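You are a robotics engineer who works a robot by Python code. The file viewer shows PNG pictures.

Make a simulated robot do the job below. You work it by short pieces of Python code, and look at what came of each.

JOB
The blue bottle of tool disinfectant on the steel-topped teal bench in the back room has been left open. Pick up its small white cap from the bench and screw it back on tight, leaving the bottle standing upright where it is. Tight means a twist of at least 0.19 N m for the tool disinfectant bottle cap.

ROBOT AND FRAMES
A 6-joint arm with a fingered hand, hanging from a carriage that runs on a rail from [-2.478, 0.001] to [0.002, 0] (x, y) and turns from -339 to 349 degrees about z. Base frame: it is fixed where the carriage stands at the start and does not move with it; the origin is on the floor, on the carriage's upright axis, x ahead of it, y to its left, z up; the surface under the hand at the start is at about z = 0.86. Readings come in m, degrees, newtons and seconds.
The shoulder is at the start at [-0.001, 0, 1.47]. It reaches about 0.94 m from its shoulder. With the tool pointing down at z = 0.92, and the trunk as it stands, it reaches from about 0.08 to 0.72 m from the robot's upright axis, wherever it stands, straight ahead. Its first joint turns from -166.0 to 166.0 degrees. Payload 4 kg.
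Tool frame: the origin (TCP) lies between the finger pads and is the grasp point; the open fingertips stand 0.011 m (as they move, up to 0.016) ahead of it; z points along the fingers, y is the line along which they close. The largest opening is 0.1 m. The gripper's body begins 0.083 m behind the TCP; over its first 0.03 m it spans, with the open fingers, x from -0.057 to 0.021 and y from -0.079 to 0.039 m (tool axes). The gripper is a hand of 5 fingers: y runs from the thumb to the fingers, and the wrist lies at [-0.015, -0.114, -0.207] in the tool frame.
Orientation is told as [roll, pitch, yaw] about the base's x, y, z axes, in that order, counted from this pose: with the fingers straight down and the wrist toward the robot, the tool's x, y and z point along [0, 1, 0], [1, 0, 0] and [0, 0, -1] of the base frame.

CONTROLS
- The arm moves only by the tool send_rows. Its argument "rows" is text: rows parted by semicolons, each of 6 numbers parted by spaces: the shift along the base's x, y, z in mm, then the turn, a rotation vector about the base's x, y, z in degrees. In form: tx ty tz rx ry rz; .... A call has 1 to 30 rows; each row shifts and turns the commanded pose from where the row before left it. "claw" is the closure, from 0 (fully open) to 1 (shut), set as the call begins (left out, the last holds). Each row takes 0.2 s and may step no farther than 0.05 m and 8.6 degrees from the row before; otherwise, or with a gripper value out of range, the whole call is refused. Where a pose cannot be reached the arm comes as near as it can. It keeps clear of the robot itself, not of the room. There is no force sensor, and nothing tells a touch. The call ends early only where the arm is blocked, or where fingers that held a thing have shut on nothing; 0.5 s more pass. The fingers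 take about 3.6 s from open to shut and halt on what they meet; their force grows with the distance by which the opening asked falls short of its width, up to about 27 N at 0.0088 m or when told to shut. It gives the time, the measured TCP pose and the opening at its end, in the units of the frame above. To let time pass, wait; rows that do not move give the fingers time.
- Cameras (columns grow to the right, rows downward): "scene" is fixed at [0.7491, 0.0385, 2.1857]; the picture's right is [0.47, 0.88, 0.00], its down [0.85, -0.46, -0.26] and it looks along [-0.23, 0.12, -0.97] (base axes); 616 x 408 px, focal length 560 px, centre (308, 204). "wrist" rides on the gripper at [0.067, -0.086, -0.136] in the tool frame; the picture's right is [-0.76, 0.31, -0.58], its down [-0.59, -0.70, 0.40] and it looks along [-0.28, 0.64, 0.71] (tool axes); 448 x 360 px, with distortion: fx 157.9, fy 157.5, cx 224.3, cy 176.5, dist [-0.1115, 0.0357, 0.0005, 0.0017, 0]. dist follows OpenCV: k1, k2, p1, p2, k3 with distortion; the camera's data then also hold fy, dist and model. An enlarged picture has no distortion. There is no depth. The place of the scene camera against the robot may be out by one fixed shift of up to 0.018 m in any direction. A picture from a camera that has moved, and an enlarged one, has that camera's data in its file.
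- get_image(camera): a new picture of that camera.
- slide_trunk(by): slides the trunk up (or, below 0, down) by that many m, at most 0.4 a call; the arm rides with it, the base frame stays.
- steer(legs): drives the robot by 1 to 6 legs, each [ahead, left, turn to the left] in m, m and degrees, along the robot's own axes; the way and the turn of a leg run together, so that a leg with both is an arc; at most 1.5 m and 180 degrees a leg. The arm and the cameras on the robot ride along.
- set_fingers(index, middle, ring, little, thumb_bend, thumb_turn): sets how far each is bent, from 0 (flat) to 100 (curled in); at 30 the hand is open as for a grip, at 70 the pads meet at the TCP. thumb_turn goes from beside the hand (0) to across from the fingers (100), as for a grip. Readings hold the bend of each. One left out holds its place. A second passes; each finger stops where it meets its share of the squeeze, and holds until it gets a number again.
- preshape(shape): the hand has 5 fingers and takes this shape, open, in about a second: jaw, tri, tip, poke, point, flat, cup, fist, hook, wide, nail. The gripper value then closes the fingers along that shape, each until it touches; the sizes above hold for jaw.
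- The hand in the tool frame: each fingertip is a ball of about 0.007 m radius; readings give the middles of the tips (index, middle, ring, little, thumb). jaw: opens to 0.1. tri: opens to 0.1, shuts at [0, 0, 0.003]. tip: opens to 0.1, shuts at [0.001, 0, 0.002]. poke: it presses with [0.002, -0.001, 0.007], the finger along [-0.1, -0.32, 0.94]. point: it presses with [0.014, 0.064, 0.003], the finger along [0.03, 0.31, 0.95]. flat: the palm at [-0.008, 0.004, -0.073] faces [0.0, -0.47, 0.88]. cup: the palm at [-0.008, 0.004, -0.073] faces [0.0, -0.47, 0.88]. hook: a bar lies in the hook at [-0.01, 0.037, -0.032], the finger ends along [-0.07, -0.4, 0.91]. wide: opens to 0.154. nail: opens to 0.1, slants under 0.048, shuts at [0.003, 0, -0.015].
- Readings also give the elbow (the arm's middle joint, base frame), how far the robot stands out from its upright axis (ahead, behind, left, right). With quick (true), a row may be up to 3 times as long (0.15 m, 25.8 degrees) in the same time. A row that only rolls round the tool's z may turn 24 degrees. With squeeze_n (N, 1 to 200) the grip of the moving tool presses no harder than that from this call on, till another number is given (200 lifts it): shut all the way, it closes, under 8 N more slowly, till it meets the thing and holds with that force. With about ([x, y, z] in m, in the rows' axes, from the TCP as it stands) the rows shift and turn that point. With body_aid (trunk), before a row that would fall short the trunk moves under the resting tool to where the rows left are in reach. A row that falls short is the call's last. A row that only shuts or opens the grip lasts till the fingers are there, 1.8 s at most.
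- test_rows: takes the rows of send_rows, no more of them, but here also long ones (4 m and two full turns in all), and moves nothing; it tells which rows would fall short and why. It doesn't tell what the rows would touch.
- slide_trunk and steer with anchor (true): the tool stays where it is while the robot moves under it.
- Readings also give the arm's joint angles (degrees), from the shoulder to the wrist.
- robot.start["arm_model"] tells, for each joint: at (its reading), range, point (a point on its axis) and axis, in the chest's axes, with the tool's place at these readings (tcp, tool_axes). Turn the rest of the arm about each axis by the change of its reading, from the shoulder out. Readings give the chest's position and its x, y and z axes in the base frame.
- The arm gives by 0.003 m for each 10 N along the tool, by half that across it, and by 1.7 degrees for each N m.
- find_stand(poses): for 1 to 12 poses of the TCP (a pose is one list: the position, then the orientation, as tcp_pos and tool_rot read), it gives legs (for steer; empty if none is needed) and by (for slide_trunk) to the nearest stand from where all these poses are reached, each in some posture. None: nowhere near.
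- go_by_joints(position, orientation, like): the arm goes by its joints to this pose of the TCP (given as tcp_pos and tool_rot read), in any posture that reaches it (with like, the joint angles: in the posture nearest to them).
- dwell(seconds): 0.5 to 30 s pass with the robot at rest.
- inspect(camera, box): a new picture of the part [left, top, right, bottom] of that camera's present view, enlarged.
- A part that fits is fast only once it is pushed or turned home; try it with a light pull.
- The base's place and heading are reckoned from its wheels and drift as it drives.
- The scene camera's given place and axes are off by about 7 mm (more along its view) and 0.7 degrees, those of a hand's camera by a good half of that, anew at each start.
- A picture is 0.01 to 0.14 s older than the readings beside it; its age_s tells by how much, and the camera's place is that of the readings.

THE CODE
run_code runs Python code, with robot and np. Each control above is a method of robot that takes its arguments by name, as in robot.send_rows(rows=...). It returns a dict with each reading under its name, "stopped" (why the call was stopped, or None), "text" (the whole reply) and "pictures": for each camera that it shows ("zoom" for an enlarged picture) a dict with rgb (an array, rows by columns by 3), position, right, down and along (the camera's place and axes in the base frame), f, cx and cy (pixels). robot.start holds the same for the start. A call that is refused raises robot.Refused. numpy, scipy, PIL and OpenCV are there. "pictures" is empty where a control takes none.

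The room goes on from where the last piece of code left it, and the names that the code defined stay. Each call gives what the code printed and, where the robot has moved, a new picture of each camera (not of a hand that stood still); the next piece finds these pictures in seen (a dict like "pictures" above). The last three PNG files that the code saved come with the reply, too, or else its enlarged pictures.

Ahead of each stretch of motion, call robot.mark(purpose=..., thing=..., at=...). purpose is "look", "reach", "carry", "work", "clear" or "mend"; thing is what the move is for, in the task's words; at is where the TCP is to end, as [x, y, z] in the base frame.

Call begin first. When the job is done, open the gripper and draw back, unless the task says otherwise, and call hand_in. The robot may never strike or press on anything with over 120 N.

Request:
begin()

```text
The code runs in /workdir/runs/start0.
t: 0.0
tcp_pos: [0.4855, 0.0852, 1.2041]
tool_rot: [0.0, 0.1, 0.0]
opening: 0.0999
shape: jaw
bend: [30.0, 30.0, 30.0, 30.0, 30.0, 98.0]
fingertips: [[0.0062, 0.0549, -0.0002], [-0.0109, 0.0574, 0.0028], [-0.0277, 0.0578, 0.0001], [-0.043, 0.0531, -0.0204], [0.0005, -0.0577, 0.0033]]
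joint angles: [-8.2, 23.9, 0.0, 126.6, -12.0, -114.2, 17.6]
elbow: [0.1798, 0.0263, 1.1471]
trunk travel left (down, up): [-0.423, 0.177]
robot x, y, heading: [-0.002, -0.0004, 0.1]
stands out: [0.557, 0.094, 0.17, 0.094]
chest position: [-0.0009, -0.0004, 1.4692]
chest axes: [[1.0, 0.0, 0.0], [0.0, 1.0, 0.0], [0.0, 0.0, 1.0]]
at 0 s; pictures: scene, wrist
```

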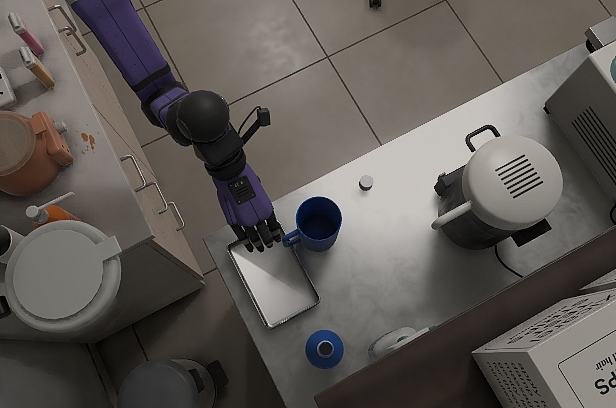

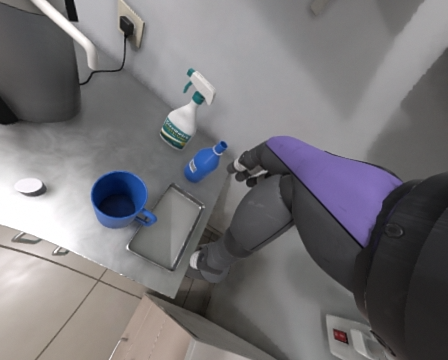

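```python
import json
s=robot.start
for k,v in s.items():
    if k not in('pictures','text'): print(k, v)
for c,p in s['pictures'].items():
    print(c,{k:v for k,v in p.items() if k!='rgb'})
a=robot.inspect(camera='scene',box=[285,310,375,390])
b=robot.inspect(camera='scene',box=[330,155,410,215])
c=robot.inspect(camera='wrist',box=[170,125,250,195])
for q in (a,b,c): print({k:v for k,v in q['pictures']['zoom'].items() if k!='rgb'}, q['pictures']['zoom']['rgb'].shape)
```

```text
stopped None
t 0.0
tcp_pos [0.4855, 0.0852, 1.2041]
tool_rot [0.0, 0.1, 0.0]
opening 0.0999
shape jaw
bend [30.0, 30.0, 30.0, 30.0, 30.0, 98.0]
fingertips [[0.0062, 0.0549, -0.0002], [-0.0109, 0.0574, 0.0028], [-0.0277, 0.0578, 0.0001], [-0.043, 0.0531, -0.0204], [0.0005, -0.0577, 0.0033]]
joint angles [-8.2, 23.9, 0.0, 126.6, -12.0, -114.2, 17.6]
elbow [0.1798, 0.0263, 1.1471]
trunk travel left (down, up) [-0.423, 0.177]
robot x, y, heading [-0.002, -0.0004, 0.1]
stands out [0.557, 0.094, 0.17, 0.094]
chest position [-0.0009, -0.0004, 1.4692]
chest axes [[1.0, 0.0, 0.0], [0.0, 1.0, 0.0], [0.0, 0.0, 1.0]]
arm_model {'at': [-8.21, 23.87, 0.0, 126.59, -12.03, -114.23, 17.56], 'range': [[-164.0, 164.0], [-66.0, 124.0], [0.0, 0.0], [2.0, 147.0], [-84.0, 84.0], [-115.0, 115.0], [-172.0, 172.0]], 'point': [[0.0, 0.0, 0.1028], [0.0, 0.0, 0.0], [0.0446, 0.0064, -0.1018], [0.1826, 0.0263, -0.3242], [0.3367, 0.0486, -0.1254], [0.3717, 0.0701, -0.059], [0.4138, 0.0701, -0.1149]], 'axis': [[0.0, 0.0, -1.0], [0.1428, -0.9898, 0.0], [0.0, 0.0, 0.0], [0.1428, -0.9898, 0.0], [0.8612, 0.1242, -0.4929], [0.2413, -0.9534, 0.1813], [0.6017, 0.0004, -0.7987]], 'slides': [False, False, False, False, False, False, False], 'tcp': [0.4858, 0.0851, -0.2659], 'tool_axes': [[-0.0003, 1.0, 0.0003], [1.0, 0.0003, -0.0002],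 [-0.0002, 0.0003, -1.0]]}
scene {'position': array([0.7491, 0.0385, 2.1857]), 'right': array([0.4716, 0.8818, 0.    ]), 'down': array([ 0.8519, -0.4556, -0.2581]), 'along': array([-0.2276,  0.1217, -0.9661]), 'f': 560.5, 'cx': 308.0, 'cy': 204.0, 'age_s': 0.035}
wrist {'position': array([0.3985, 0.1511, 1.3386]), 'right': array([ 0.3081, -0.7573,  0.5758]), 'down': array([-0.7028, -0.5891, -0.3988]), 'along': array([ 0.6413, -0.2818, -0.7137]), 'f': 157.9, 'cx': 224.3, 'cy': 176.5, 'fy': 157.5, 'dist': array([-0.1115,  0.0357,  0.0005,  0.0017,  0.    ]), 'model': 'radial', 'age_s': 0.051}
{'position': array([0.7491, 0.0385, 2.1857]), 'right': array([0.4716, 0.8818, 0.    ]), 'down': array([ 0.8519, -0.4556, -0.2581]), 'along': array([-0.2276,  0.1217, -0.9661]), 'f': 2858.5, 'cx': 195.8, 'cy': -540.6, 'age_s': 0.035} (408, 616, 3)
{'position': array([0.7491, 0.0385, 2.1857]), 'right': array([0.4716, 0.8818, 0.    ]), 'down': array([ 0.8519, -0.4556, -0.2581]), 'along': array([-0.2276,  0.1217, -0.9661]), 'f': 3811.3, 'cx': -113.6, 'cy': 333.2, 'age_s': 0.035} (408, 616, 3)
{'position': array([0.3985, 0.1511, 1.3386]), 'right': array([ 0.3081, -0.7573,  0.5758]), 'down': array([-0.7028, -0.5891, -0.3988]), 'along': array([ 0.6413, -0.2818, -0.7137]), 'f': 787.3, 'cx': 298.0, 'cy': 264.3, 'age_s': 0.051} (358, 448, 3)
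at 0 s; pictures: 002_zoom.png, 003_zoom.png, 004_zoom.png
```

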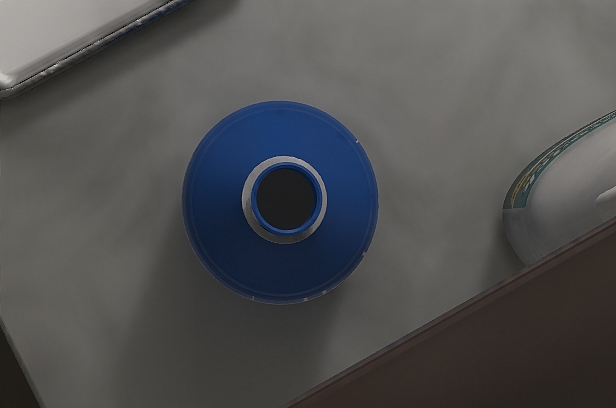

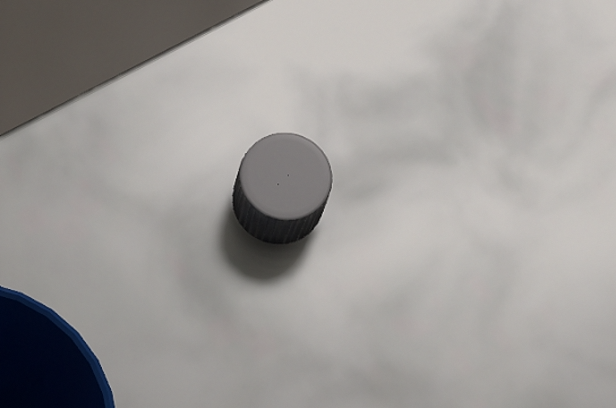

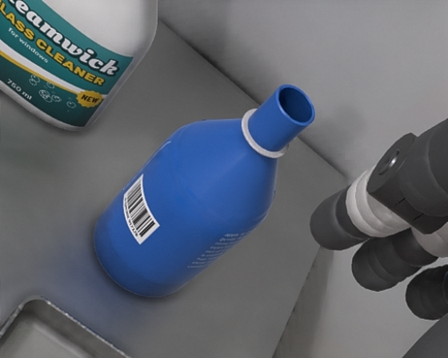

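```python
from PIL import Image
Z={}
Z['s_b']=a['pictures']['zoom'];Z['s_c']=b['pictures']['zoom'];Z['w_b']=c['pictures']['zoom']
d=robot.inspect(camera='wrist',box=[5,165,60,209]);Z['w_c']=d['pictures']['zoom']
e=robot.inspect(camera='scene',box=[200,200,500,408]);Z['s_all']=e['pictures']['zoom']
f=robot.inspect(camera='wrist',box=[60,0,360,240]);Z['w_all']=f['pictures']['zoom']
print({k:v for k,v in Z['w_c'].items() if k!='rgb'})
```

```text
{'position': array([0.3985, 0.1511, 1.3386]), 'right': array([ 0.3081, -0.7573,  0.5758]), 'down': array([-0.7028, -0.5891, -0.3988]), 'along': array([ 0.6413, -0.2818, -0.7137]), 'f': 1167.3, 'cx': 1769.9, 'cy': 94.8, 'age_s': 0.051}
at 0 s; pictures: 005_zoom.png, 006_zoom.png, 007_zoom.png
```

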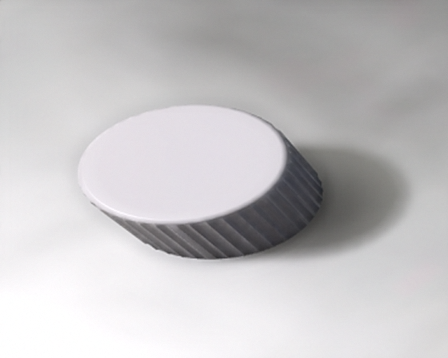

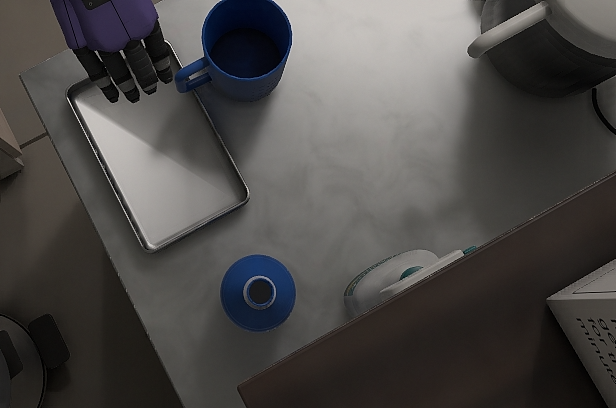

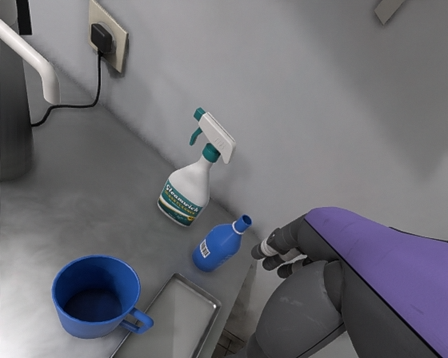

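```python
import cv2
from scipy.spatial.transform import Rotation as Rot
def ray(p,u,v):
    if 'dist' in p:
        K=np.array([[p['f'],0,p['cx']],[0,p['fy'],p['cy']],[0,0,1]])
        x,y=cv2.undistortPointsIter(np.array([[[u,v]]],float),K,np.array(p['dist']),None,None,(3,100,1e-9))[0,0]
    else: x=(u-p['cx'])/p['f'];y=(v-p['cy'])/p['f']
    d=p['along']+x*p['right']+y*p['down'];return np.array(p['position']),d/np.linalg.norm(d)
def onz(p,u,v,z):
    o,d=ray(p,u,v);return o+d*(z-o[2])/d[2]
def tri(*rs):
    A=np.zeros((3,3));b=np.zeros(3)
    for o,d in rs:
        M=np.eye(3)-np.outer(d,d);A+=M;b+=M@o
    x=np.linalg.solve(A,b)
    return x,[np.linalg.norm(np.cross(x-o,d)) for o,d in rs]
def proj(p,X):
    X=np.atleast_2d(X)-p['position']
    c=np.stack([X@p['right'],X@p['down'],X@p['along']],1)
    if 'dist' in p:
        K=np.array([[p['f'],0,p['cx']],[0,p['fy'],p['cy']],[0,0,1]])
        return cv2.projectPoints(c,np.zeros(3),np.zeros(3),K,np.array(p['dist']))[0][:,0]
    return np.stack([p['cx']+p['f']*c[:,0]/c[:,2],p['cy']+p['f']*c[:,1]/c[:,2]],1)
np.set_printoptions(precision=4,suppress=True,linewidth=160)
print('mouth',tri(ray(Z['s_b'],286.5,199.5),ray(Z['w_b'],296,104)))
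print('captop',tri(ray(Z['s_c'],286,176),ray(Z['w_c'],183,163)))
print('cap dia',np.linalg.norm(onz(Z['s_c'],240,176,.88)-onz(Z['s_c'],332,176,.88)))
print('cap s',onz(Z['s_c'],286,176,.88),onz(Z['s_c'],279,200,.86))
print('cap w',onz(Z['w_c'],183,163,.88),onz(Z['w_c'],223,203,.86))
print('neck dia',71/2858.5*(2.1857-1.03)*.966,'body',196/2858.5*(2.1857-.96)*.966)
print('bottle base',onz(Z['w_b'],143,250,.86), onz(Z['s_b'],280,203,.95))
```

```text
mouth (array([0.7583, 0.0755, 1.0471]), [np.float64(0.0021044575831233848), np.float64(0.0021044575831233826)])
captop (array([0.4553, 0.3605, 0.8827]), [np.float64(0.004920171729192574), np.float64(0.004920171729192717)])
cap dia 0.03298703495478909
cap s [0.4576 0.3568 0.88  ] [0.4599 0.3549 0.86  ]
cap w [0.4532 0.3663 0.88  ] [0.4516 0.362  0.86  ]
neck dia 0.02772952254679028 body 0.08118563414378173
bottle base [0.7449 0.0799 0.86  ] [0.7585 0.0734 0.95  ]
at 0 s; pictures: none, as the robot has not moved
```

```python
S0=s['pictures']['scene'];W0=s['pictures']['wrist']
print('mug rim',tri(ray(Z['s_all'],247,35),ray(Z['w_all'],96,289)))
print('spout',tri(ray(Z['s_all'],474,50),ray(Z['w_all'],52,98)))
print('spray nozzle',tri(ray(Z['s_all'],472,250),ray(Z['w_all'],198,111)))
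print('spray back',tri(ray(Z['s_all'],383,295),ray(Z['w_all'],235,145)))
print('spray base',onz(Z['w_all'],175,212,.86))
for z in (1.3,1.4,1.5,1.6): print('shelf',z,onz(S0,315,396,z),onz(S0,615,243,z))
print('wall',onz(Z['w_all'],100,108,.86),onz(Z['w_all'],150,148,.86))
print('bench corner',tri(ray(Z['s_all'],20,75),ray(W0,174,298)))
AM=s['arm_model']
def fk(q,chest=np.array(s['chest position'])):
    R=np.eye(3);t=np.zeros(3);pts=[]
    for i in range(7):
        ax=np.array(AM['axis'][i]);p=np.array(AM['point'][i])
        pts.append(R@p+t+chest)
        if np.linalg.norm(ax)<.5: continue
        Ri=Rot.from_rotvec(ax/np.linalg.norm(ax)*np.radians(q[i]-AM['at'][i])).as_matrix()
        t=R@(p-Ri@p)+t;R=R@Ri
    return R@np.array(AM['tcp'])+t+chest,R@np.array(AM['tool_axes']).T,pts
R0=np.array([[0,1,0],[1,0,0],[0,0,-1.]]).T
def Rtool(rpy): return Rot.from_euler('xyz',rpy,degrees=True).as_matrix()@R0
from scipy.optimize import least_squares
idx=[0,1,3,4,5,6]
def ik(pos,rpy,dz=0,q0=None):
    q0=np.array(AM['at'] if q0 is None else q0,float);ch=np.array(s['chest position'])+[0,0,dz]
    lo=np.array(AM['range'])[idx,0];hi=np.array(AM['range'])[idx,1]
    def r(x):
        q=np.zeros(7);q[idx]=x;p,R,_=fk(q,ch)
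        return np.r_[p-pos,0.3*Rot.from_matrix(R@Rtool(rpy).T).as_rotvec()]
    o=least_squares(r,np.clip(q0[idx],lo+.01,hi-.01),bounds=(lo,hi),xtol=1e-12,ftol=1e-12,gtol=1e-14)
    q=np.zeros(7);q[idx]=o.x
    return q,np.linalg.norm(o.fun),fk(q,ch)[2][3]
for dz in (0,-.1,-.2,-.3):
    print('dz',dz,'cap',*ik([.455,.361,.875],[0,0,0],dz))
    for yaw in (70,60,50,40,20,0,-20,-30,-40,-50,-60):
        q,e,el=ik([.758,.0755,1.04],[0,0,yaw],dz);print('  ',yaw,q.round(0),round(e,4),el.round(3))
```

```text
mug rim (array([0.5035, 0.2025, 0.9775]), [np.float64(0.00544469922743474), np.float64(0.005444699227434764)])
spout (array([0.6474, 0.3848, 1.0825]), [np.float64(0.003641390136876917), np.float64(0.003641390136876859)])
spray nozzle (array([0.8172, 0.2703, 1.1178]), [np.float64(0.0032244622896896395), np.float64(0.0032244622896896234)])
spray back (array([0.8133, 0.1794, 1.1215]), [np.float64(0.008126292111263997), np.float64(0.008126292111264082)])
spray base [0.8138 0.2198 0.86  ]
shelf 1.3 [0.808  0.0189 1.3   ] [0.8301 0.5542 1.3   ]
shelf 1.4 [0.8013 0.0211 1.4   ] [0.8209 0.496  1.4   ]
shelf 1.5 [0.7947 0.0233 1.5   ] [0.8118 0.4378 1.5   ]
shelf 1.6 [0.788  0.0255 1.6   ] [0.8027 0.3795 1.6   ]
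wall [0.9457 0.5402 0.86  ] [0.9515 0.3906 0.86  ]
bench corner (array([ 0.3808, -0.0612,  0.8189]), [np.float64(0.0013783742886889147), np.float64(0.001378374288688992)])
dz 0 cap [ -34.7828   27.531     0.       81.6821  -84.     -106.547   118.2979] 0.144477531800796 [0.1673 0.1164 1.1574]
   70 [  6.  70.   0.   5. -47. -44. -32.] 0.0733 [ 0.358 -0.041  1.375]
   60 [  6.  69.   0.   7. -43. -42. -26.] 0.0551 [ 0.357 -0.038  1.37 ]
   50 [  5.  68.   0.   8. -38. -41. -20.] 0.0374 [ 0.356 -0.033  1.365]
   40 [  4.  67.   0.   9. -32. -41. -15.] 0.0208 [ 0.355 -0.025  1.36 ]
   20 [  0.  59.   0.  27. -18. -49.  -2.] 0.0 [ 0.336 -0.001  1.308]
   0 [ -6.  53.   0.  38.   6. -54.  -0.] 0.0 [0.317 0.034 1.277]
   -20 [-12.  60.   0.  24.  29. -48.   5.] 0.0 [0.332 0.071 1.317]
   -30 [-14.  67.   0.   9.  33. -42.  14.] 0.0076 [0.345 0.086 1.36 ]
   -40 [-16.  68.   0.   7.  40. -42.  19.] 0.0224 [0.344 0.096 1.364]
   -50 [-17.  69.   0.   6.  46. -43.  25.] 0.039 [0.343 0.104 1.369]
   -60 [-18.  69.   0.   4.  50. -44.  31.] 0.0566 [0.343 0.109 1.374]
dz -0.1 cap [ -35.2297   30.4966    0.       85.0561  -84.     -108.1147  116.2212] 0.07496920035365846 [0.1794 0.1269 1.0685]
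   70 [  7.  79.   0.   2. -54. -47. -24.] 0.0609 [ 0.367 -0.047  1.334]
   60 [  7.  78.   0.   4. -50. -47. -18.] 0.0413 [ 0.367 -0.044  1.329]
   50 [  6.  77.   0.   5. -45. -47. -12.] 0.0223 [ 0.367 -0.039  1.325]
   40 [  5.  77.   0.   7. -39. -48.  -8.] 0.0044 [ 0.368 -0.031  1.32 ]
   20 [  2.  59.   0.  43. -31. -65.  11.] 0.0 [ 0.338 -0.009  1.213]
   0 [ -7.  55.   0.  52.  12. -70.  -6.] 0.0 [0.322 0.038 1.186]
   -20 [-14.  62.   0.  39.  44. -61. -12.] 0.0 [0.334 0.081 1.227]
   -30 [-16.  68.   0.  25.  49. -55.  -4.] 0.0 [0.344 0.096 1.266]
   -40 [  -3.   59.    0.   59.  -84. -110.  123.] 0.1065 [0.336 0.019 1.21 ]
   -50 [  -5.   61.    0.   54.  -84. -115.  134.] 0.106 [0.34  0.028 1.22 ]
   -60 [  -4.   63.    0.   49.  -84. -115.  144.] 0.1077 [0.345 0.026 1.232]
dz -0.2 cap [ -36.031    34.4155    0.       87.9743  -84.     -110.4475  114.2272] 0.010557252724473514 [0.1938 0.1411 0.9842]
   70 [  8.  87.   0.   2. -63. -51. -13.] 0.0601 [ 0.368 -0.052  1.286]
   60 [  7.  87.   0.   2. -57. -51.  -9.] 0.0396 [ 0.369 -0.048  1.286]
   50 [  7.  87.   0.   2. -51. -51.  -5.] 0.0198 [ 0.369 -0.043  1.287]
   40 [  5.  87.   0.   3. -45. -53.  -0.] 0.0011 [ 0.37  -0.035  1.285]
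   20 [  3.  69.   0.  43. -47. -71.  27.] 0.0 [ 0.358 -0.019  1.169]
   0 [ -9.  63.   0.  54.  30. -79. -23.] 0.0 [0.343 0.053 1.134]
   -20 [  0.  63.   0.  63. -61. -97.  78.] 0.0661 [ 0.346 -0.002  1.133]
   -30 [  -2.   67.    0.   57.  -84. -106.  112.] 0.0707 [0.355 0.014 1.159]
   -40 [  -4.   68.    0.   53.  -84. -112.  122.] 0.0724 [0.357 0.023 1.168]
   -50 [  -5.   70.    0.   47.  -84. -115.  132.] 0.075 [0.36  0.028 1.18 ]
   -60 [  -4.   73.    0.   42.  -84. -115.  142.] 0.0824 [0.364 0.026 1.195]
dz -0.3 cap [ -37.178    36.566     0.       99.613   -55.8889 -115.       84.2205] 0.006297611625593582 [0.1993 0.1514 0.8935]
   70 [  -6.   82.    0.   38.   77. -115. -132.] 0.0935 [0.37  0.04  1.155]
   60 [  -6.   80.    0.   42.   80. -115. -126.] 0.0826 [0.37  0.036 1.144]
   50 [  -6.   79.    0.   47.   78. -111. -115.] 0.0743 [0.368 0.04  1.133]
   40 [  -8.   76.    0.   52.   71. -105.  -97.] 0.0652 [0.365 0.049 1.118]
   20 [ -9.  72.   0.  56.  42. -93. -51.] 0.0346 [0.36  0.056 1.093]
   0 [ -2.  72.   0.  55. -29. -89.  30.] 0.0076 [0.363 0.009 1.089]
   -20 [  -1.   74.    0.   56.  -62. -100.   80.] 0.0424 [0.366 0.005 1.102]
   -30 [  -2.   77.    0.   51.  -75. -107.  102.] 0.0499 [0.368 0.015 1.119]
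   -40 [  -4.   79.    0.   45.  -80. -112.  117.] 0.055 [0.37  0.026 1.134]
   -50 [  -4.   81.    0.   41.  -80. -115.  127.] 0.0615 [0.37  0.028 1.146]
   -60 [  -4.   83.    0.   35.  -77. -115.  134.] 0.0734 [0.371 0.026 1.16 ]
at 0 s; pictures: none, as the robot has not moved
```

```python
for dz in (-.05,-.1,-.15,-.2):
    print('dz',dz)
    for yaw in (25,30,38,45):
        for z in (.875,1.0,1.1):
            q,e,el=ik([.455,.361,z],[0,0,yaw],dz,[-38,30,0,70,0,-70,0]);print('  cap',yaw,z,q.round(0),round(e,4),el.round(3))
for dz in (-.1,-.13,-.16):
    print('dz',dz)
    for sg in (1,-1):
        q=np.array([-6,55,0,50,0,-70,0.])
        for yaw in range(0,50,5):
            q,e,el=ik([.758,.0755,1.04],[0,0,sg*yaw],dz,q)
            if yaw in(0,15,25,30,35,40,45):print('  ',sg*yaw,q.round(0),round(e,4),el.round(3))
print(robot.find_stand(poses=[[.455,.361,.875,0,0,38],[.758,.0755,1.04,0,0,35],[.758,.0755,1.04,0,0,-35]])['text'])
```

```text
dz -0.05
  cap 25 0.875 [-44.  17.   0.  81.  23. -60.  -5.] 0.0 [0.102 0.098 1.075]
  cap 25 1.0 [-49.  27.   0.  92.  69. -75. -49.] 0.0 [0.131 0.151 1.105]
  cap 25 1.1 [ -34.   29.    0.  105.  -36. -100.   43.] 0.0 [0.177 0.121 1.115]
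  cap 30 0.875 [-41.  16.   0.  82.  14. -61.  -3.] 0.0 [0.104 0.09  1.073]
  cap 30 1.0 [-47.  24.   0.  95.  56. -78. -42.] 0.0 [0.128 0.136 1.097]
  cap 30 1.1 [-35.  28.   0. 106. -23. -98.  26.] 0.0 [0.17  0.119 1.11 ]
  cap 38 0.875 [-36.  16.   0.  82.  -2. -61.   0.] 0.0 [0.11  0.081 1.073]
  cap 38 1.0 [-34.  20.   0.  98. -16. -81.  13.] 0.0 [0.135 0.091 1.084]
  cap 38 1.1 [-37.  28.   0. 106.   4. -97.  -4.] 0.0 [0.162 0.124 1.108]
  cap 45 0.875 [-32.  17.   0.  81. -15. -61.   3.] 0.0 [0.12  0.077 1.075]
  cap 45 1.0 [-27.  25.   0.  93. -58. -77.  42.] 0.0 [0.171 0.087 1.1  ]
  cap 45 1.1 [-39.  29.   0. 105.  27. -98. -31.] 0.0 [0.164 0.134 1.113]
dz -0.1
  cap 25 0.875 [-45.  18.   0.  88.  33. -68. -15.] 0.0 [0.107 0.108 1.029]
  cap 25 1.0 [-31.  31.   0.  96. -76. -93.  80.] 0.0 [0.193 0.114 1.072]
  cap 25 1.1 [ -36.   33.    0.  108.  -24. -106.   32.] 0.0 [0.19  0.138 1.08 ]
  cap 30 0.875 [-42.  17.   0.  89.  20. -69.  -9.] 0.0 [0.107 0.097 1.026]
  cap 30 1.0 [-31.  28.   0. 100. -54. -91.  55.] 0.0 [0.175 0.105 1.057]
  cap 30 1.1 [ -36.   33.    0.  108.  -15. -105.   19.] 0.0 [0.187 0.137 1.078]
  cap 38 0.875 [-36.  17.   0.  90.  -3. -70.   2.] 0.0 [0.115 0.084 1.025]
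  cap 38 1.0 [-38.  23.   0. 103.   9. -89.  -9.] 0.0 [0.142 0.112 1.044]
  cap 38 1.1 [ -37.   33.    0.  108.    2. -104.   -3.] 0.0 [0.184 0.139 1.077]
  cap 45 0.875 [-31.  18.   0.  88. -23. -68.  10.] 0.0 [0.128 0.078 1.028]
  cap 45 1.0 [-44.  31.   0.  96.  71. -91. -71.] 0.0 [0.159 0.154 1.07 ]
  cap 45 1.1 [ -38.   33.    0.  107.   17. -104.  -23.] 0.0 [0.185 0.144 1.08 ]
dz -0.15
  cap 25 0.875 [-48.  23.   0.  92.  54. -73. -34.] 0.0 [0.12  0.132 0.992]
  cap 25 1.0 [ -34.   29.    0.  105.  -36. -100.   43.] 0.0 [0.177 0.121 1.015]
  cap 25 1.1 [ -37.   39.    0.  109.  -19. -112.   27.] 0.0 [0.209 0.156 1.054]
  cap 30 0.875 [-45.  21.   0.  94.  38. -76. -26.] 0.0 [0.117 0.116 0.985]
  cap 30 1.0 [-35.  28.   0. 106. -23. -98.  26.] 0.0 [0.17  0.119 1.01 ]
  cap 30 1.1 [ -37.   38.    0.  109.  -11. -111.   16.] 0.0 [0.207 0.155 1.052]
  cap 38 0.875 [-36.  19.   0.  96.  -7. -78.   5.] 0.0 [0.125 0.089 0.98 ]
  cap 38 1.0 [-37.  28.   0. 106.   4. -97.  -4.] 0.0 [0.162 0.124 1.008]
  cap 38 1.1 [ -37.   38.    0.  109.    2. -110.   -2.] 0.0 [0.206 0.156 1.051]
  cap 45 0.875 [-29.  22.   0.  93. -41. -75.  27.] 0.0 [0.149 0.082 0.988]
  cap 45 1.0 [-39.  29.   0. 105.  27. -98. -31.] 0.0 [0.164 0.134 1.013]
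  cap 45 1.1 [ -37.   39.    0.  108.   13. -111.  -19.] 0.0 [0.208 0.158 1.054]
dz -0.2
  cap 25 0.875 [-49.  31.   0.  92.  84. -76. -64.] 0.0015 [0.145 0.17  0.971]
  cap 25 1.0 [ -36.   33.    0.  108.  -24. -106.   32.] 0.0 [0.19  0.138 0.98 ]
  cap 25 1.1 [ -37.   44.    0.  108.  -16. -115.   23.] 0.0135 [0.226 0.17  1.027]
  cap 30 0.875 [-48.  30.   0.  93.  79. -79. -64.] 0.0 [0.145 0.162 0.967]
  cap 30 1.0 [ -36.   33.    0.  108.  -15. -105.   19.] 0.0 [0.187 0.137 0.978]
  cap 30 1.1 [ -37.   44.    0.  109.   -9. -115.   14.] 0.009 [0.226 0.17  1.027]
  cap 38 0.875 [-42.  23.   0. 100.  34. -85. -30.] 0.0011 [0.133 0.121 0.943]
  cap 38 1.0 [ -37.   33.    0.  108.    2. -104.   -3.] 0.0 [0.184 0.139 0.977]
  cap 38 1.1 [ -37.   44.    0.  109.    2. -115.   -2.] 0.0059 [0.227 0.171 1.028]
  cap 45 0.875 [-26.  31.   0.  92. -78. -78.  62.] 0.0 [0.198 0.095 0.969]
  cap 45 1.0 [ -38.   33.    0.  107.   17. -104.  -23.] 0.0 [0.185 0.144 0.98 ]
  cap 45 1.1 [ -37.   44.    0.  108.   11. -115.  -16.] 0.0075 [0.228 0.172 1.03 ]
dz -0.1
   0 [ -7.  55.   0.  52.  12. -70.  -6.] 0.0 [0.322 0.038 1.186]
   15 [ -0.  57.   0.  48. -24. -67.  10.] 0.0 [ 0.332 -0.     1.2  ]
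   25 [  3.  62.   0.  38. -36. -62.  10.] 0.0 [ 0.344 -0.017  1.229]
   30 [  4.  66.   0.  31. -39. -58.   7.] 0.0 [ 0.352 -0.024  1.25 ]
   35 [  4.  70.   0.  20. -40. -54.   1.] 0.0 [ 0.36  -0.028  1.28 ]
   40 [  5.  77.   0.   7. -39. -48.  -8.] 0.0044 [ 0.368 -0.031  1.32 ]
   45 [  5.  77.   0.   6. -42. -47. -10.] 0.0132 [ 0.368 -0.036  1.323]
   0 [ -7.  55.   0.  52.  12. -70.  -6.] 0.0 [0.322 0.038 1.186]
   -15 [-12.  59.   0.  44.  39. -64. -14.] 0.0 [0.33  0.072 1.213]
   -25 [-15.  65.   0.  33.  48. -59.  -9.] 0.0 [0.339 0.089 1.244]
   -30 [-16.  68.   0.  25.  49. -55.  -4.] 0.0 [0.344 0.096 1.266]
   -35 [-16.  74.   0.  12.  47. -50.   5.] 0.0 [0.352 0.101 1.306]
   -40 [-17.  78.   0.   4.  47. -48.  11.] 0.0073 [0.354 0.105 1.327]
   -45 [-17.  78.   0.   3.  50. -47.  14.] 0.0161 [0.353 0.109 1.329]
dz -0.13
   0 [ -7.  57.   0.  54.  16. -74.  -9.] 0.0 [0.327 0.041 1.166]
   15 [  0.  59.   0.  49. -28. -70.  14.] 0.0 [ 0.337 -0.003  1.182]
   25 [  3.  64.   0.  39. -41. -64.  14.] 0.0 [ 0.349 -0.02   1.212]
   30 [  4.  67.   0.  32. -44. -61.  11.] 0.0 [ 0.355 -0.026  1.232]
   35 [  5.  72.   0.  23. -44. -57.   6.] 0.0 [ 0.362 -0.031  1.258]
   40 [  5.  80.   0.   6. -41. -49.  -5.] 0.0021 [ 0.37  -0.033  1.31 ]
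   45 [  6.  80.   0.   5. -44. -49.  -8.] 0.011 [ 0.369 -0.037  1.312]
   0 [ -7.  57.   0.  54.  16. -74.  -9.] 0.0 [0.327 0.041 1.166]
   -15 [-13.  62.   0.  44.  44. -66. -19.] 0.0 [0.336 0.076 1.197]
   -25 [-15.  67.   0.  34.  52. -61. -14.] 0.0 [0.343 0.092 1.228]
   -30 [-16.  70.   0.  27.  53. -57.  -9.] 0.0 [0.347 0.098 1.249]
   -35 [-16.  75.   0.  15.  52. -53.  -1.] 0.0 [0.353 0.104 1.281]
   -40 [-17.  81.   0.   3.  50. -49.   9.] 0.0054 [0.356 0.107 1.316]
   -45 [-17.  81.   0.   2.  52. -49.  11.] 0.0143 [0.355 0.111 1.318]
dz -0.16
   0 [ -8.  59.   0.  55.  21. -77. -14.] 0.0 [0.333 0.045 1.149]
   15 [  1.  62.   0.  49. -34. -73.  20.] 0.0 [ 0.344 -0.006  1.167]
   25 [  4.  67.   0.  39. -45. -66.  19.] 0.0 [ 0.355 -0.023  1.199]
   30 [  4.  70.   0.  32. -48. -63.  15.] 0.0 [ 0.36  -0.028  1.218]
   35 [  5.  74.   0.  24. -48. -59.  10.] 0.0 [ 0.365 -0.033  1.244]
   40 [  5.  83.   0.   5. -43. -51.  -3.] 0.0009 [ 0.37  -0.034  1.299]
   45 [  6.  83.   0.   4. -46. -50.  -6.] 0.01 [ 0.37  -0.038  1.301]
   0 [ -8.  59.   0.  55.  21. -77. -14.] 0.0 [0.333 0.045 1.149]
   -15 [-13.  65.   0.  44.  49. -68. -24.] 0.0 [0.342 0.08  1.185]
   -25 [-15.  70.   0.  34.  56. -62. -18.] 0.0 [0.347 0.095 1.216]
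   -30 [-16.  73.   0.  26.  57. -59. -13.] 0.0 [0.351 0.101 1.236]
   -35 [-17.  78.   0.  16.  55. -55.  -5.] 0.0 [0.354 0.106 1.267]
   -40 [-17.  84.   0.   2.  52. -50.   6.] 0.0047 [0.356 0.108 1.306]
   -45 [-18.  84.   0.   2.  55. -50.   8.] 0.0137 [0.355 0.112 1.305]
legs: None
by: None
at 0 s; pictures: scene, wrist
```

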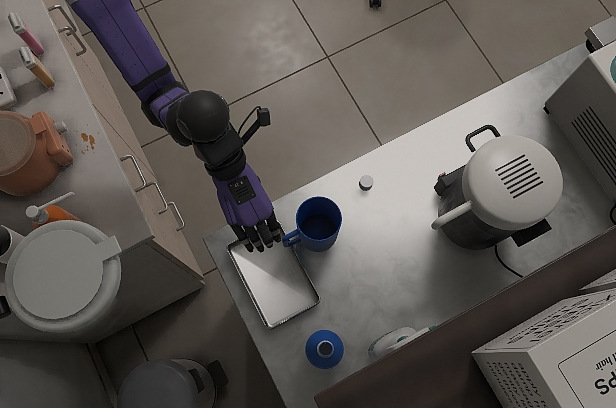

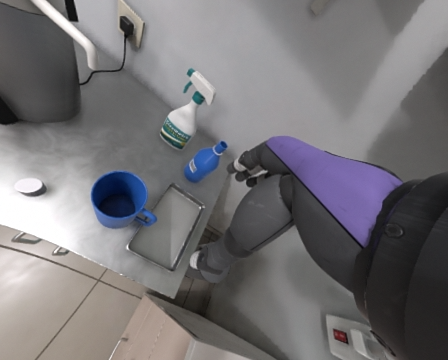

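```python
for yy in (20,25,30): print(yy,robot.find_stand(poses=[[.455,.361,.88,0,0,37],[.758,.0755,1.045,0,0,yy],[.758,.0755,1.045,0,0,-yy]])['text'])
q1,e,el=ik([.453,.362,1.04],[0,0,37],0,[-38,20,0,90,0,-75,0]);print(q1,e)
for t in np.linspace(0,1,11):
    p,R,pts=fk(np.array(AM['at'])*(1-t)+q1*t);print(p,Rot.from_matrix(R@R0.T).as_euler('xyz',degrees=True).round(0),pts[3])
```

```text
20 legs: []
by: -0.2
25 legs: []
by: -0.2
30 legs: None
by: None
[-37.3901  19.2086   0.      97.8709   1.3584 -80.0834  -1.0337] 5.661174746941436e-15
[0.4849 0.0847 1.2033] [0. 0. 0.] [0.1817 0.0259 1.145 ]
[0.4914 0.114  1.1901] [0. 0. 4.] [0.1775 0.0347 1.1435]
[0.4957 0.1435 1.1762] [1. 0. 8.] [0.1729 0.043  1.142 ]
[0.4978 0.173  1.1615] [ 1.  0. 12.] [0.1679 0.0511 1.1406]
[0.4977 0.2023 1.1461] [ 1.  0. 16.] [0.1626 0.0587 1.1392]
[0.4953 0.2312 1.13  ] [ 1.  0. 20.] [0.1569 0.0659 1.1378]
[0.4909 0.2594 1.1132] [ 1.  0. 24.] [0.1509 0.0727 1.1364]
[0.4843 0.2868 1.0957] [ 1.  0. 27.] [0.1446 0.079  1.135 ]
[0.4757 0.3132 1.0777] [ 1.  0. 30.] [0.138  0.0849 1.1337]
[0.4652 0.3383 1.0591] [ 1.  0. 34.] [0.1313 0.0903 1.1324]
[0.453 0.362 1.04 ] [ 0. -0. 37.] [0.1243 0.0952 1.1311]
at 0 s; pictures: scene, wrist
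```

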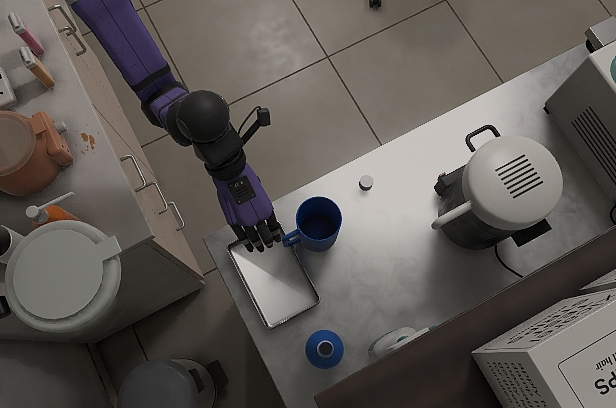

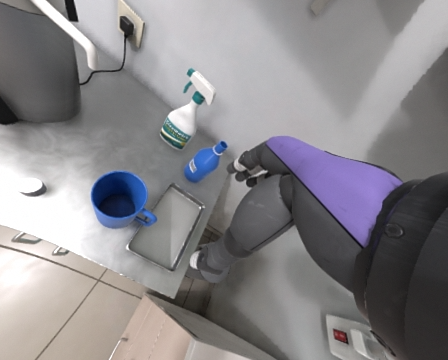

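```python
def st(r,keys=('stopped','t','tcp_pos','tool_rot','opening','bend','fingertips','joint angles','chest position')):
    for k in keys:
        if k in r: print(k,r[k])
robot.mark(purpose='reach',thing='small white cap',at=[.454,.361,.882])
r=robot.preshape(shape='tri');st(r)
r=robot.go_by_joints(position=[.453,.362,1.04],orientation=[0,0,37],like=[float(x) for x in q1]);st(r)
```

```text
stopped None
t 0.9
tcp_pos [0.4854, 0.0853, 1.2041]
tool_rot [0.0, 0.1, 0.0]
opening 0.0998
bend [31.0, 30.0, 90.0, 92.0, 29.0, 98.0]
fingertips [[0.0087, 0.0543, -0.0006], [-0.0088, 0.0571, 0.0033], [-0.0243, -0.0159, -0.0354], [-0.0344, -0.0141, -0.0418], [0.0005, -0.0577, 0.0033]]
joint angles [-8.2, 23.9, 0.0, 126.6, -12.0, -114.2, 17.6]
chest position [-0.0009, -0.0004, 1.4692]
stopped None
t 2.8
tcp_pos [0.4543, 0.362, 1.0397]
tool_rot [0.0, -0.1, 36.9]
opening 0.0998
bend [31.0, 30.0, 93.0, 95.0, 29.0, 98.0]
fingertips [[0.0087, 0.0543, -0.0006], [-0.0088, 0.0571, 0.0033], [-0.0238, -0.0165, -0.0397], [-0.0345, -0.0164, -0.0479], [0.0005, -0.0577, 0.0033]]
joint angles [-37.3, 19.1, 0.0, 97.8, 1.1, -79.8, -0.8]
chest position [-0.0008, -0.0005, 1.4692]
at 3 s; pictures: scene, wrist
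```

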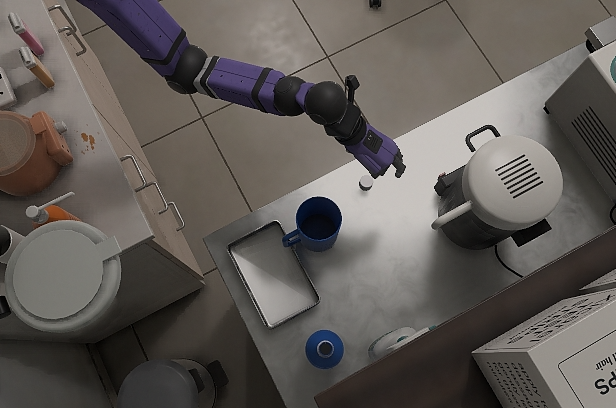

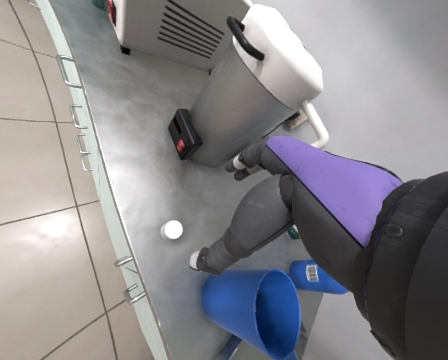

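```python
W1=seen['wrist'];S1=seen['scene'];r1=r
def zoom(cam,box,name=None):
    p=robot.inspect(camera=cam,box=box)['pictures']['zoom']
    if name: Z[name]=p
    return p
zoom('wrist',[140,204,204,256],'w1_c')
zoom('scene',[335,135,425,195],'s1_c')
zoom('wrist',[170,130,330,290],'w1_f')
```

```text
at 3 s; pictures: 017_zoom.png, 018_zoom.png, 019_zoom.png
```

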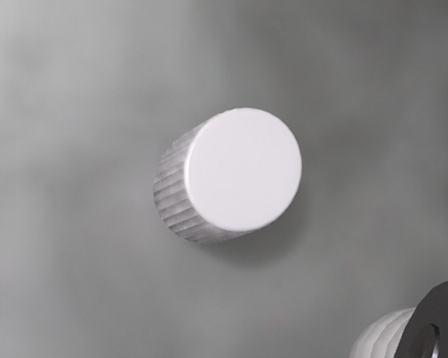

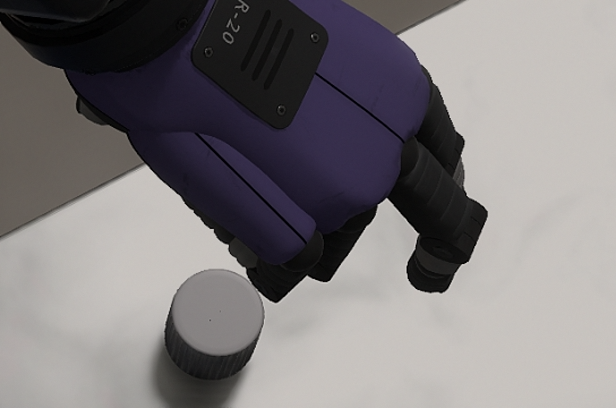

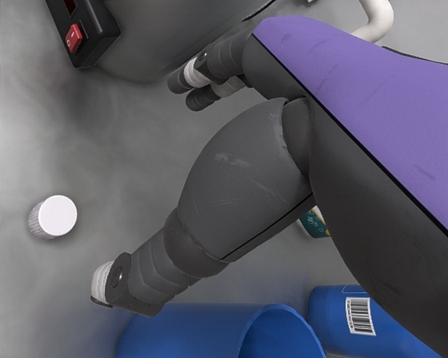

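```python
print(tri(ray(Z['w1_c'],243.5,170),ray(Z['w_c'],183,163)))
print(tri(ray(Z['w1_c'],243.5,170),ray(Z['s_c'],286,176)))
def circ(c,r,n=72,ax=(0,0,1)):
    ax=np.array(ax,float);ax/=np.linalg.norm(ax);u=np.cross(ax,[0,1,0]);u/=np.linalg.norm(u);v=np.cross(ax,u)
    t=np.linspace(0,2*np.pi,n,endpoint=False)
    return np.array(c)+r*(np.outer(np.cos(t),u)+np.outer(np.sin(t),v))
def cres(p,pts,c,r,ax=(0,0,1)):
    P=proj(p,circ(c,r,720,ax));out=[]
    C=P.astype(np.float32).reshape(-1,1,2);m=P.mean(0)
    for q in np.array(pts,float):
        i=np.argmin(((P-q)**2).sum(1));tg=P[(i+1)%720]-P[i-1];n=np.array([tg[1],-tg[0]]);n/=np.linalg.norm(n)
        if n@(P[i]-m)<0:n=-n
        out.append(n@(q-P[i]))
    return np.array(out)
def draw(p,curves,fn,scale=2,pts=None):
    im=cv2.resize(np.ascontiguousarray(p['rgb']),None,fx=scale,fy=scale,interpolation=cv2.INTER_CUBIC)
    for i,cv in enumerate(curves):
        for q in proj(p,cv): cv2.circle(im,(int(round((q[0]+.5)*scale-.5)),int(round((q[1]+.5)*scale-.5))),1,[(255,0,0),(0,255,0),(255,255,0),(0,255,255),(255,0,255)][i%5],-1)
    Image.fromarray(im).save(fn)
top1=[(245,108),(302,165),(238,231),(184,175),(283,123),(285,210),(198,215),(203,125)]
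bot1=[(153,190),(160,216),(180,236),(203,243),(160,160)]
top0=[(78,174),(195,105),(288,155),(165,223),(110,127),(255,116),(255,200),(100,207)]
bot0=[(323,192),(310,222),(270,248),(210,259),(160,251)]
def rs(x):
    c=x[:3];return np.r_[cres(Z['w1_c'],top1,c,x[3]),cres(Z['w1_c'],bot1,c-[0,0,x[4]],x[3]),
      cres(Z['w_c'],top0,c+[x[5],x[6],0],x[3]),cres(Z['w_c'],bot0,c+[x[5],x[6],-x[4]],x[3]),x[5]*500,x[6]*500]
o=least_squares(rs,[.454,.363,.885,.0165,.027,0,0],diff_step=1e-4,x_scale=.001);print(o.x,o.fun.round(1))
capfit=o.x
draw(Z['w1_c'],[circ(o.x[:3],o.x[3]),circ(o.x[:3]-[0,0,o.x[4]],o.x[3])],'a.png')
def tips(r): return np.array(r['tcp_pos'])+np.array(r['fingertips'])@Rtool(r['tool_rot']).T
def balls(p,r,ii=(0,1,4)): return [circ(t,.007,36,t-p['position']) for t in tips(r)[list(ii)]]
draw(Z['w1_f'],balls(Z['w1_f'],r1),'b.png')
draw(Z['s1_c'],balls(Z['s1_c'],r1),'c.png')
```

```text
(array([0.4505, 0.361 , 0.8891]), [np.float64(0.001895407376109444), np.float64(0.001895407376109374)])
(array([0.4555, 0.3596, 0.87  ]), [np.float64(0.00036164434955220494), np.float64(0.00036164434955212677)])
[0.4496 0.3605 0.8877 0.0163 0.0295 0.003  0.0018] [-0.3  0.6 -0.5 -0.4 -0.6  0.1  1.5  0.8 -0.2 -0.6 -0.6  0.4  0.2 -0.1 -0.7  0.4 -0.9  0.4 -0.7 -0.9 -0.2  0.9  0.  -0.1 -0.2  1.2  1.5  0.9]
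at 3 s; pictures: a.png, b.png, c.png
```

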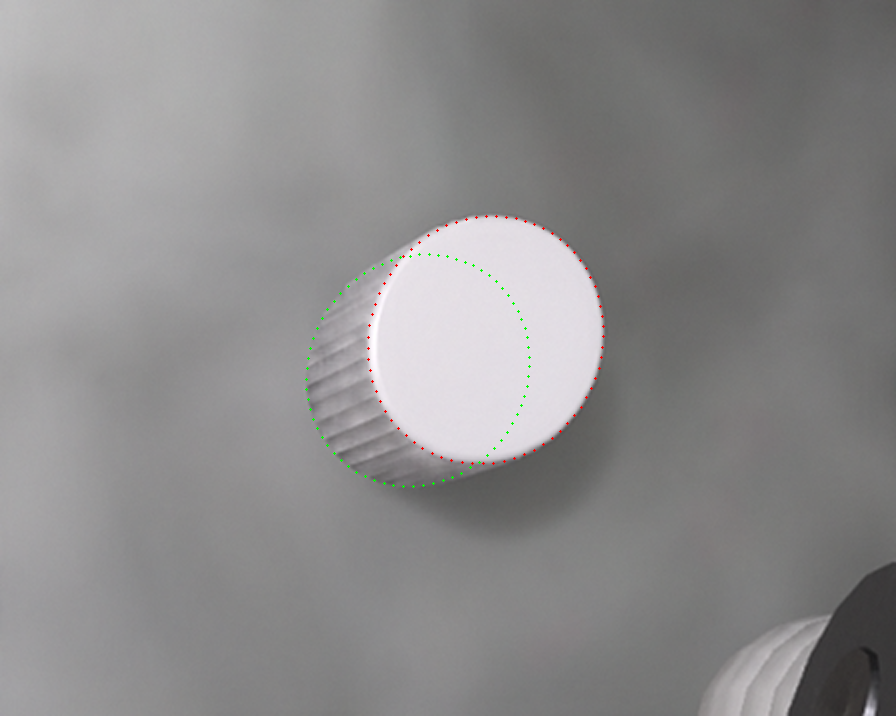

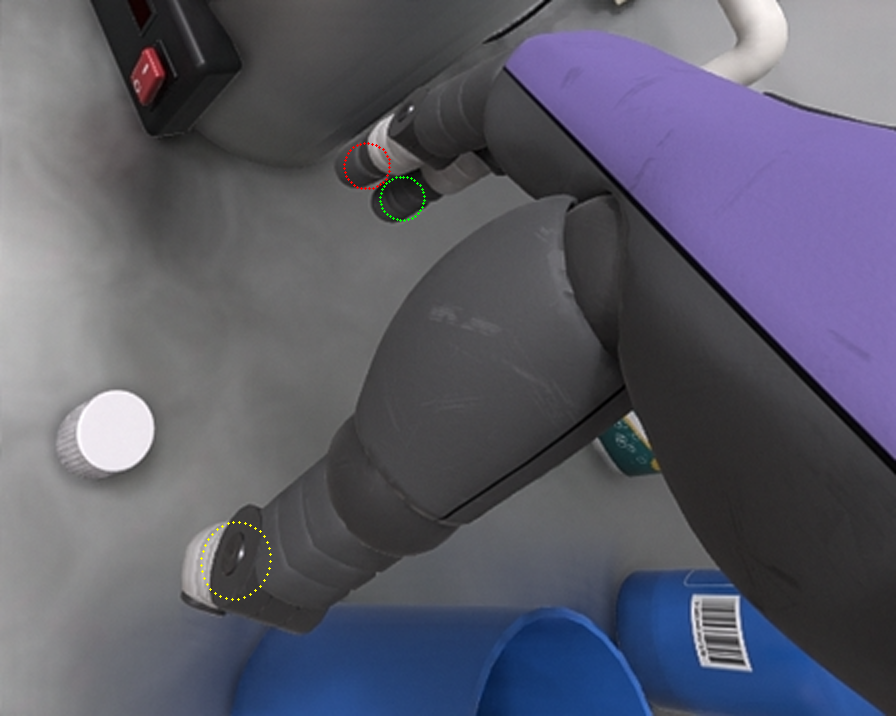

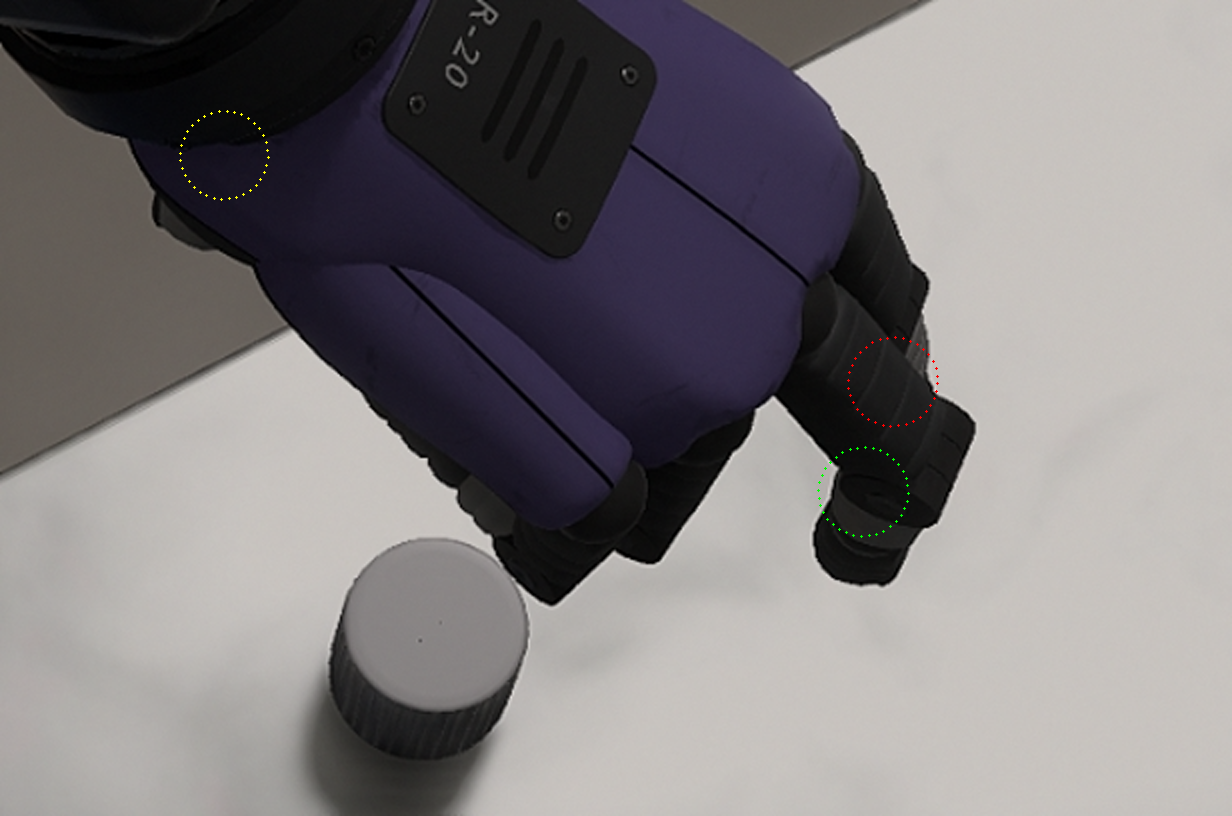

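```python
robot.mark(purpose='reach',thing='small white cap',at=[.450,.361,.883])
r=robot.slide_trunk(by=-0.11);st(r);r2=r
g=robot.get_image(camera='wrist');W2=g['pictures']['wrist']
u,v=proj(W2,capfit[:3]-[0,0,.012])[0]
zoom('wrist',[int(u-40),int(v-32),int(u+40),int(v+32)],'w2_c')
zoom('wrist',[140,130,300,290],'w2_f')
```

```text
stopped None
t 4.7
tcp_pos [0.4534, 0.3622, 0.9311]
tool_rot [0.0, -0.2, 36.9]
opening 0.0998
bend [31.0, 30.0, 93.0, 95.0, 29.0, 98.0]
fingertips [[0.0087, 0.0543, -0.0006], [-0.0088, 0.0571, 0.0033], [-0.0238, -0.0165, -0.0397], [-0.0345, -0.0164, -0.0479], [0.0005, -0.0577, 0.0033]]
joint angles [-37.3, 19.2, 0.0, 97.9, 1.1, -79.9, -0.8]
chest position [-0.0025, -0.0002, 1.3598]
at 5 s; pictures: scene, wrist, 022_zoom.png, 023_zoom.png
```

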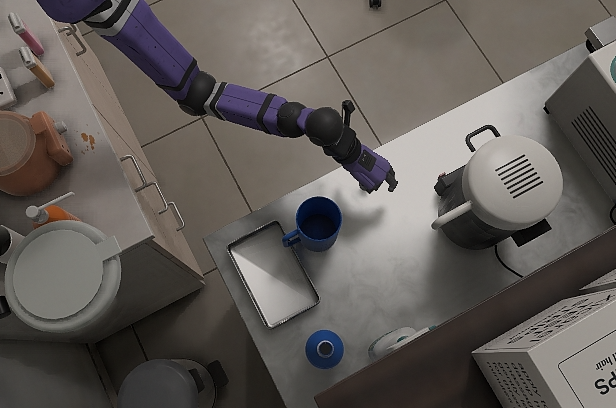

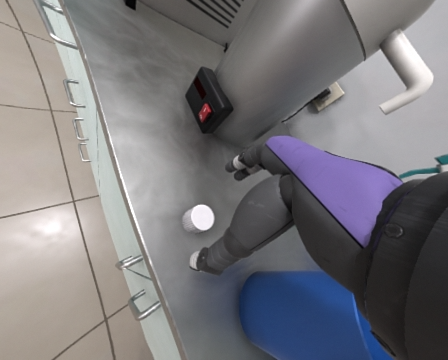

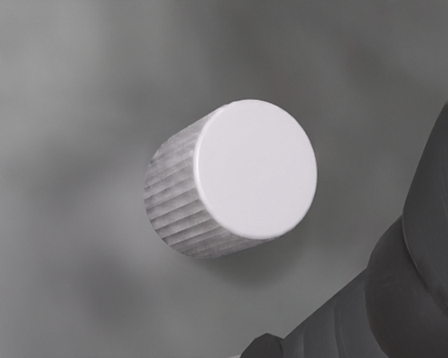

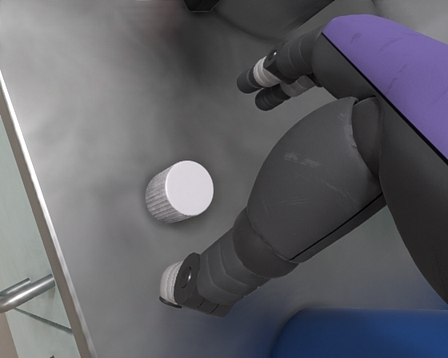

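```python
top2=[(248,99),(317,170),(257,239),(193,165),(296,120),(301,219),(212,216),(208,119)]
bot2=[(144,195),(150,222),(170,248),(198,258),(149,165)]
def rs(x):
    c=x[:3];return np.r_[cres(Z['w2_c'],top2,c,x[3]),cres(Z['w2_c'],bot2,c-[0,0,x[4]],x[3]),
      cres(Z['w1_c'],top1,c+[x[7],x[8],0],x[3]),cres(Z['w1_c'],bot1,c+[x[7],x[8],-x[4]],x[3]),
      cres(Z['w_c'],top0,c+[x[5],x[6],0],x[3]),cres(Z['w_c'],bot0,c+[x[5],x[6],-x[4]],x[3]),x[5]*400,x[6]*400,x[7]*1000,x[8]*1000]
def lsq(f,x0,h=2e-5):
    def J(x):
        return np.stack([(f(x+h*e)-f(x-h*e))/(2*h) for e in np.eye(len(x))],1)
    return least_squares(f,np.array(x0,float),jac=J,x_scale=.001)
o=lsq(rs,list(capfit)+[0,0]);print(o.x,o.fun.round(1));capfit2=o.x
draw(Z['w2_c'],[circ(o.x[:3],o.x[3]),circ(o.x[:3]-[0,0,o.x[4]],o.x[3])],'a.png')
```

```text
[ 0.4488  0.3602  0.8902  0.0162  0.0292  0.0035  0.0009 -0.0001  0.0004] [ 0.2  0.5 -0.4  0.5  0.4 -0.5  0.3  0.7 -0.9 -0.1  1.1  0.6 -0.6 -0.5  0.3 -0.7 -0.5 -0.8 -0.1  1.3  0.7 -0.3 -0.7 -0.7  0.2  0.1 -0.1 -0.7  0.3 -1.   0.4
 -0.7 -1.  -0.3  0.9  0.2  0.  -0.1  1.2  1.4  0.4 -0.1  0.4]
at 5 s; pictures: a.png
```

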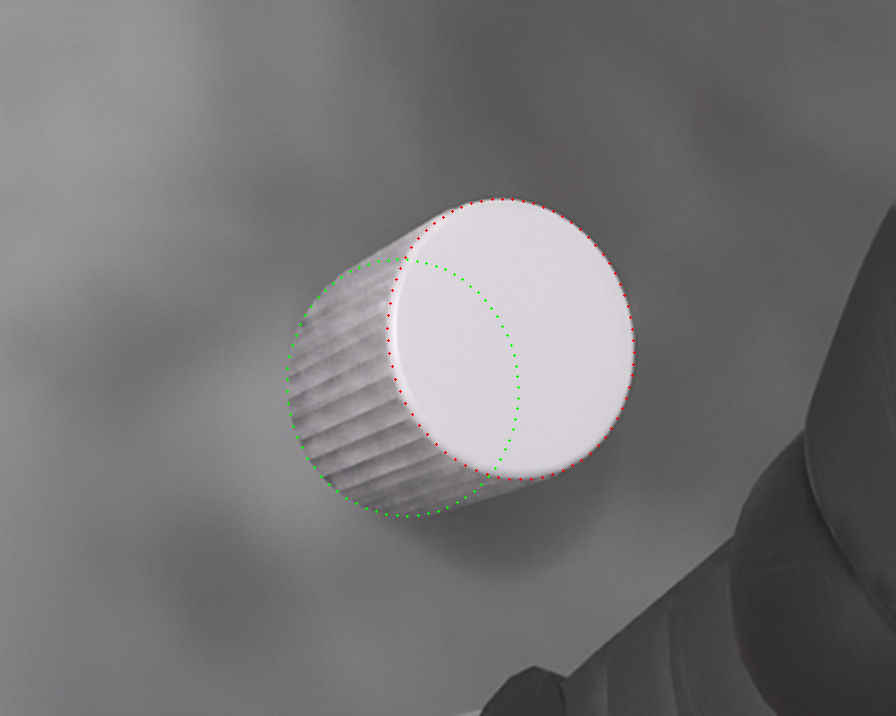

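```python
def fmt(rows): return '; '.join(' '.join('%.3f'%v for v in r) for r in rows)
def ease(n):
    t=np.linspace(0,1,n+1);sg=t*t*(3-2*t);return np.diff(sg)
def lin(d,rot=(0,0,0),n=5,e=True):
    w=ease(n) if e else np.ones(n)/n
    return [list(np.array(d)*1000*k)+list(np.array(rot)*k) for k in w]
d=np.array([.4497,.3598,.8835])-np.array(r2['tcp_pos'])
r=robot.send_rows(rows=fmt(lin(d,n=8)),claw=0.5);st(r);r3=r
zoom('wrist',[175,160,275,250],'w3')
draw(Z['w3'],balls(Z['w3'],r3)+[circ(capfit2[:3],capfit2[3])],'a.png')
```

```text
stopped None
t 6.8
tcp_pos [0.4498, 0.3585, 0.8808]
tool_rot [0.0, -0.1, 36.9]
opening 0.0494
bend [50.0, 50.0, 94.0, 96.0, 51.0, 100.0]
fingertips [[0.009, 0.0317, 0.0045], [-0.0087, 0.032, 0.0045], [-0.0235, -0.0156, -0.041], [-0.0345, -0.0164, -0.0479], [0.0001, -0.0328, 0.0028]]
joint angles [-37.2, 16.2, 0.0, 93.4, 0.6, -72.5, -0.3]
chest position [-0.0025, -0.0002, 1.3597]
at 7 s; pictures: scene, wrist, a.png
```

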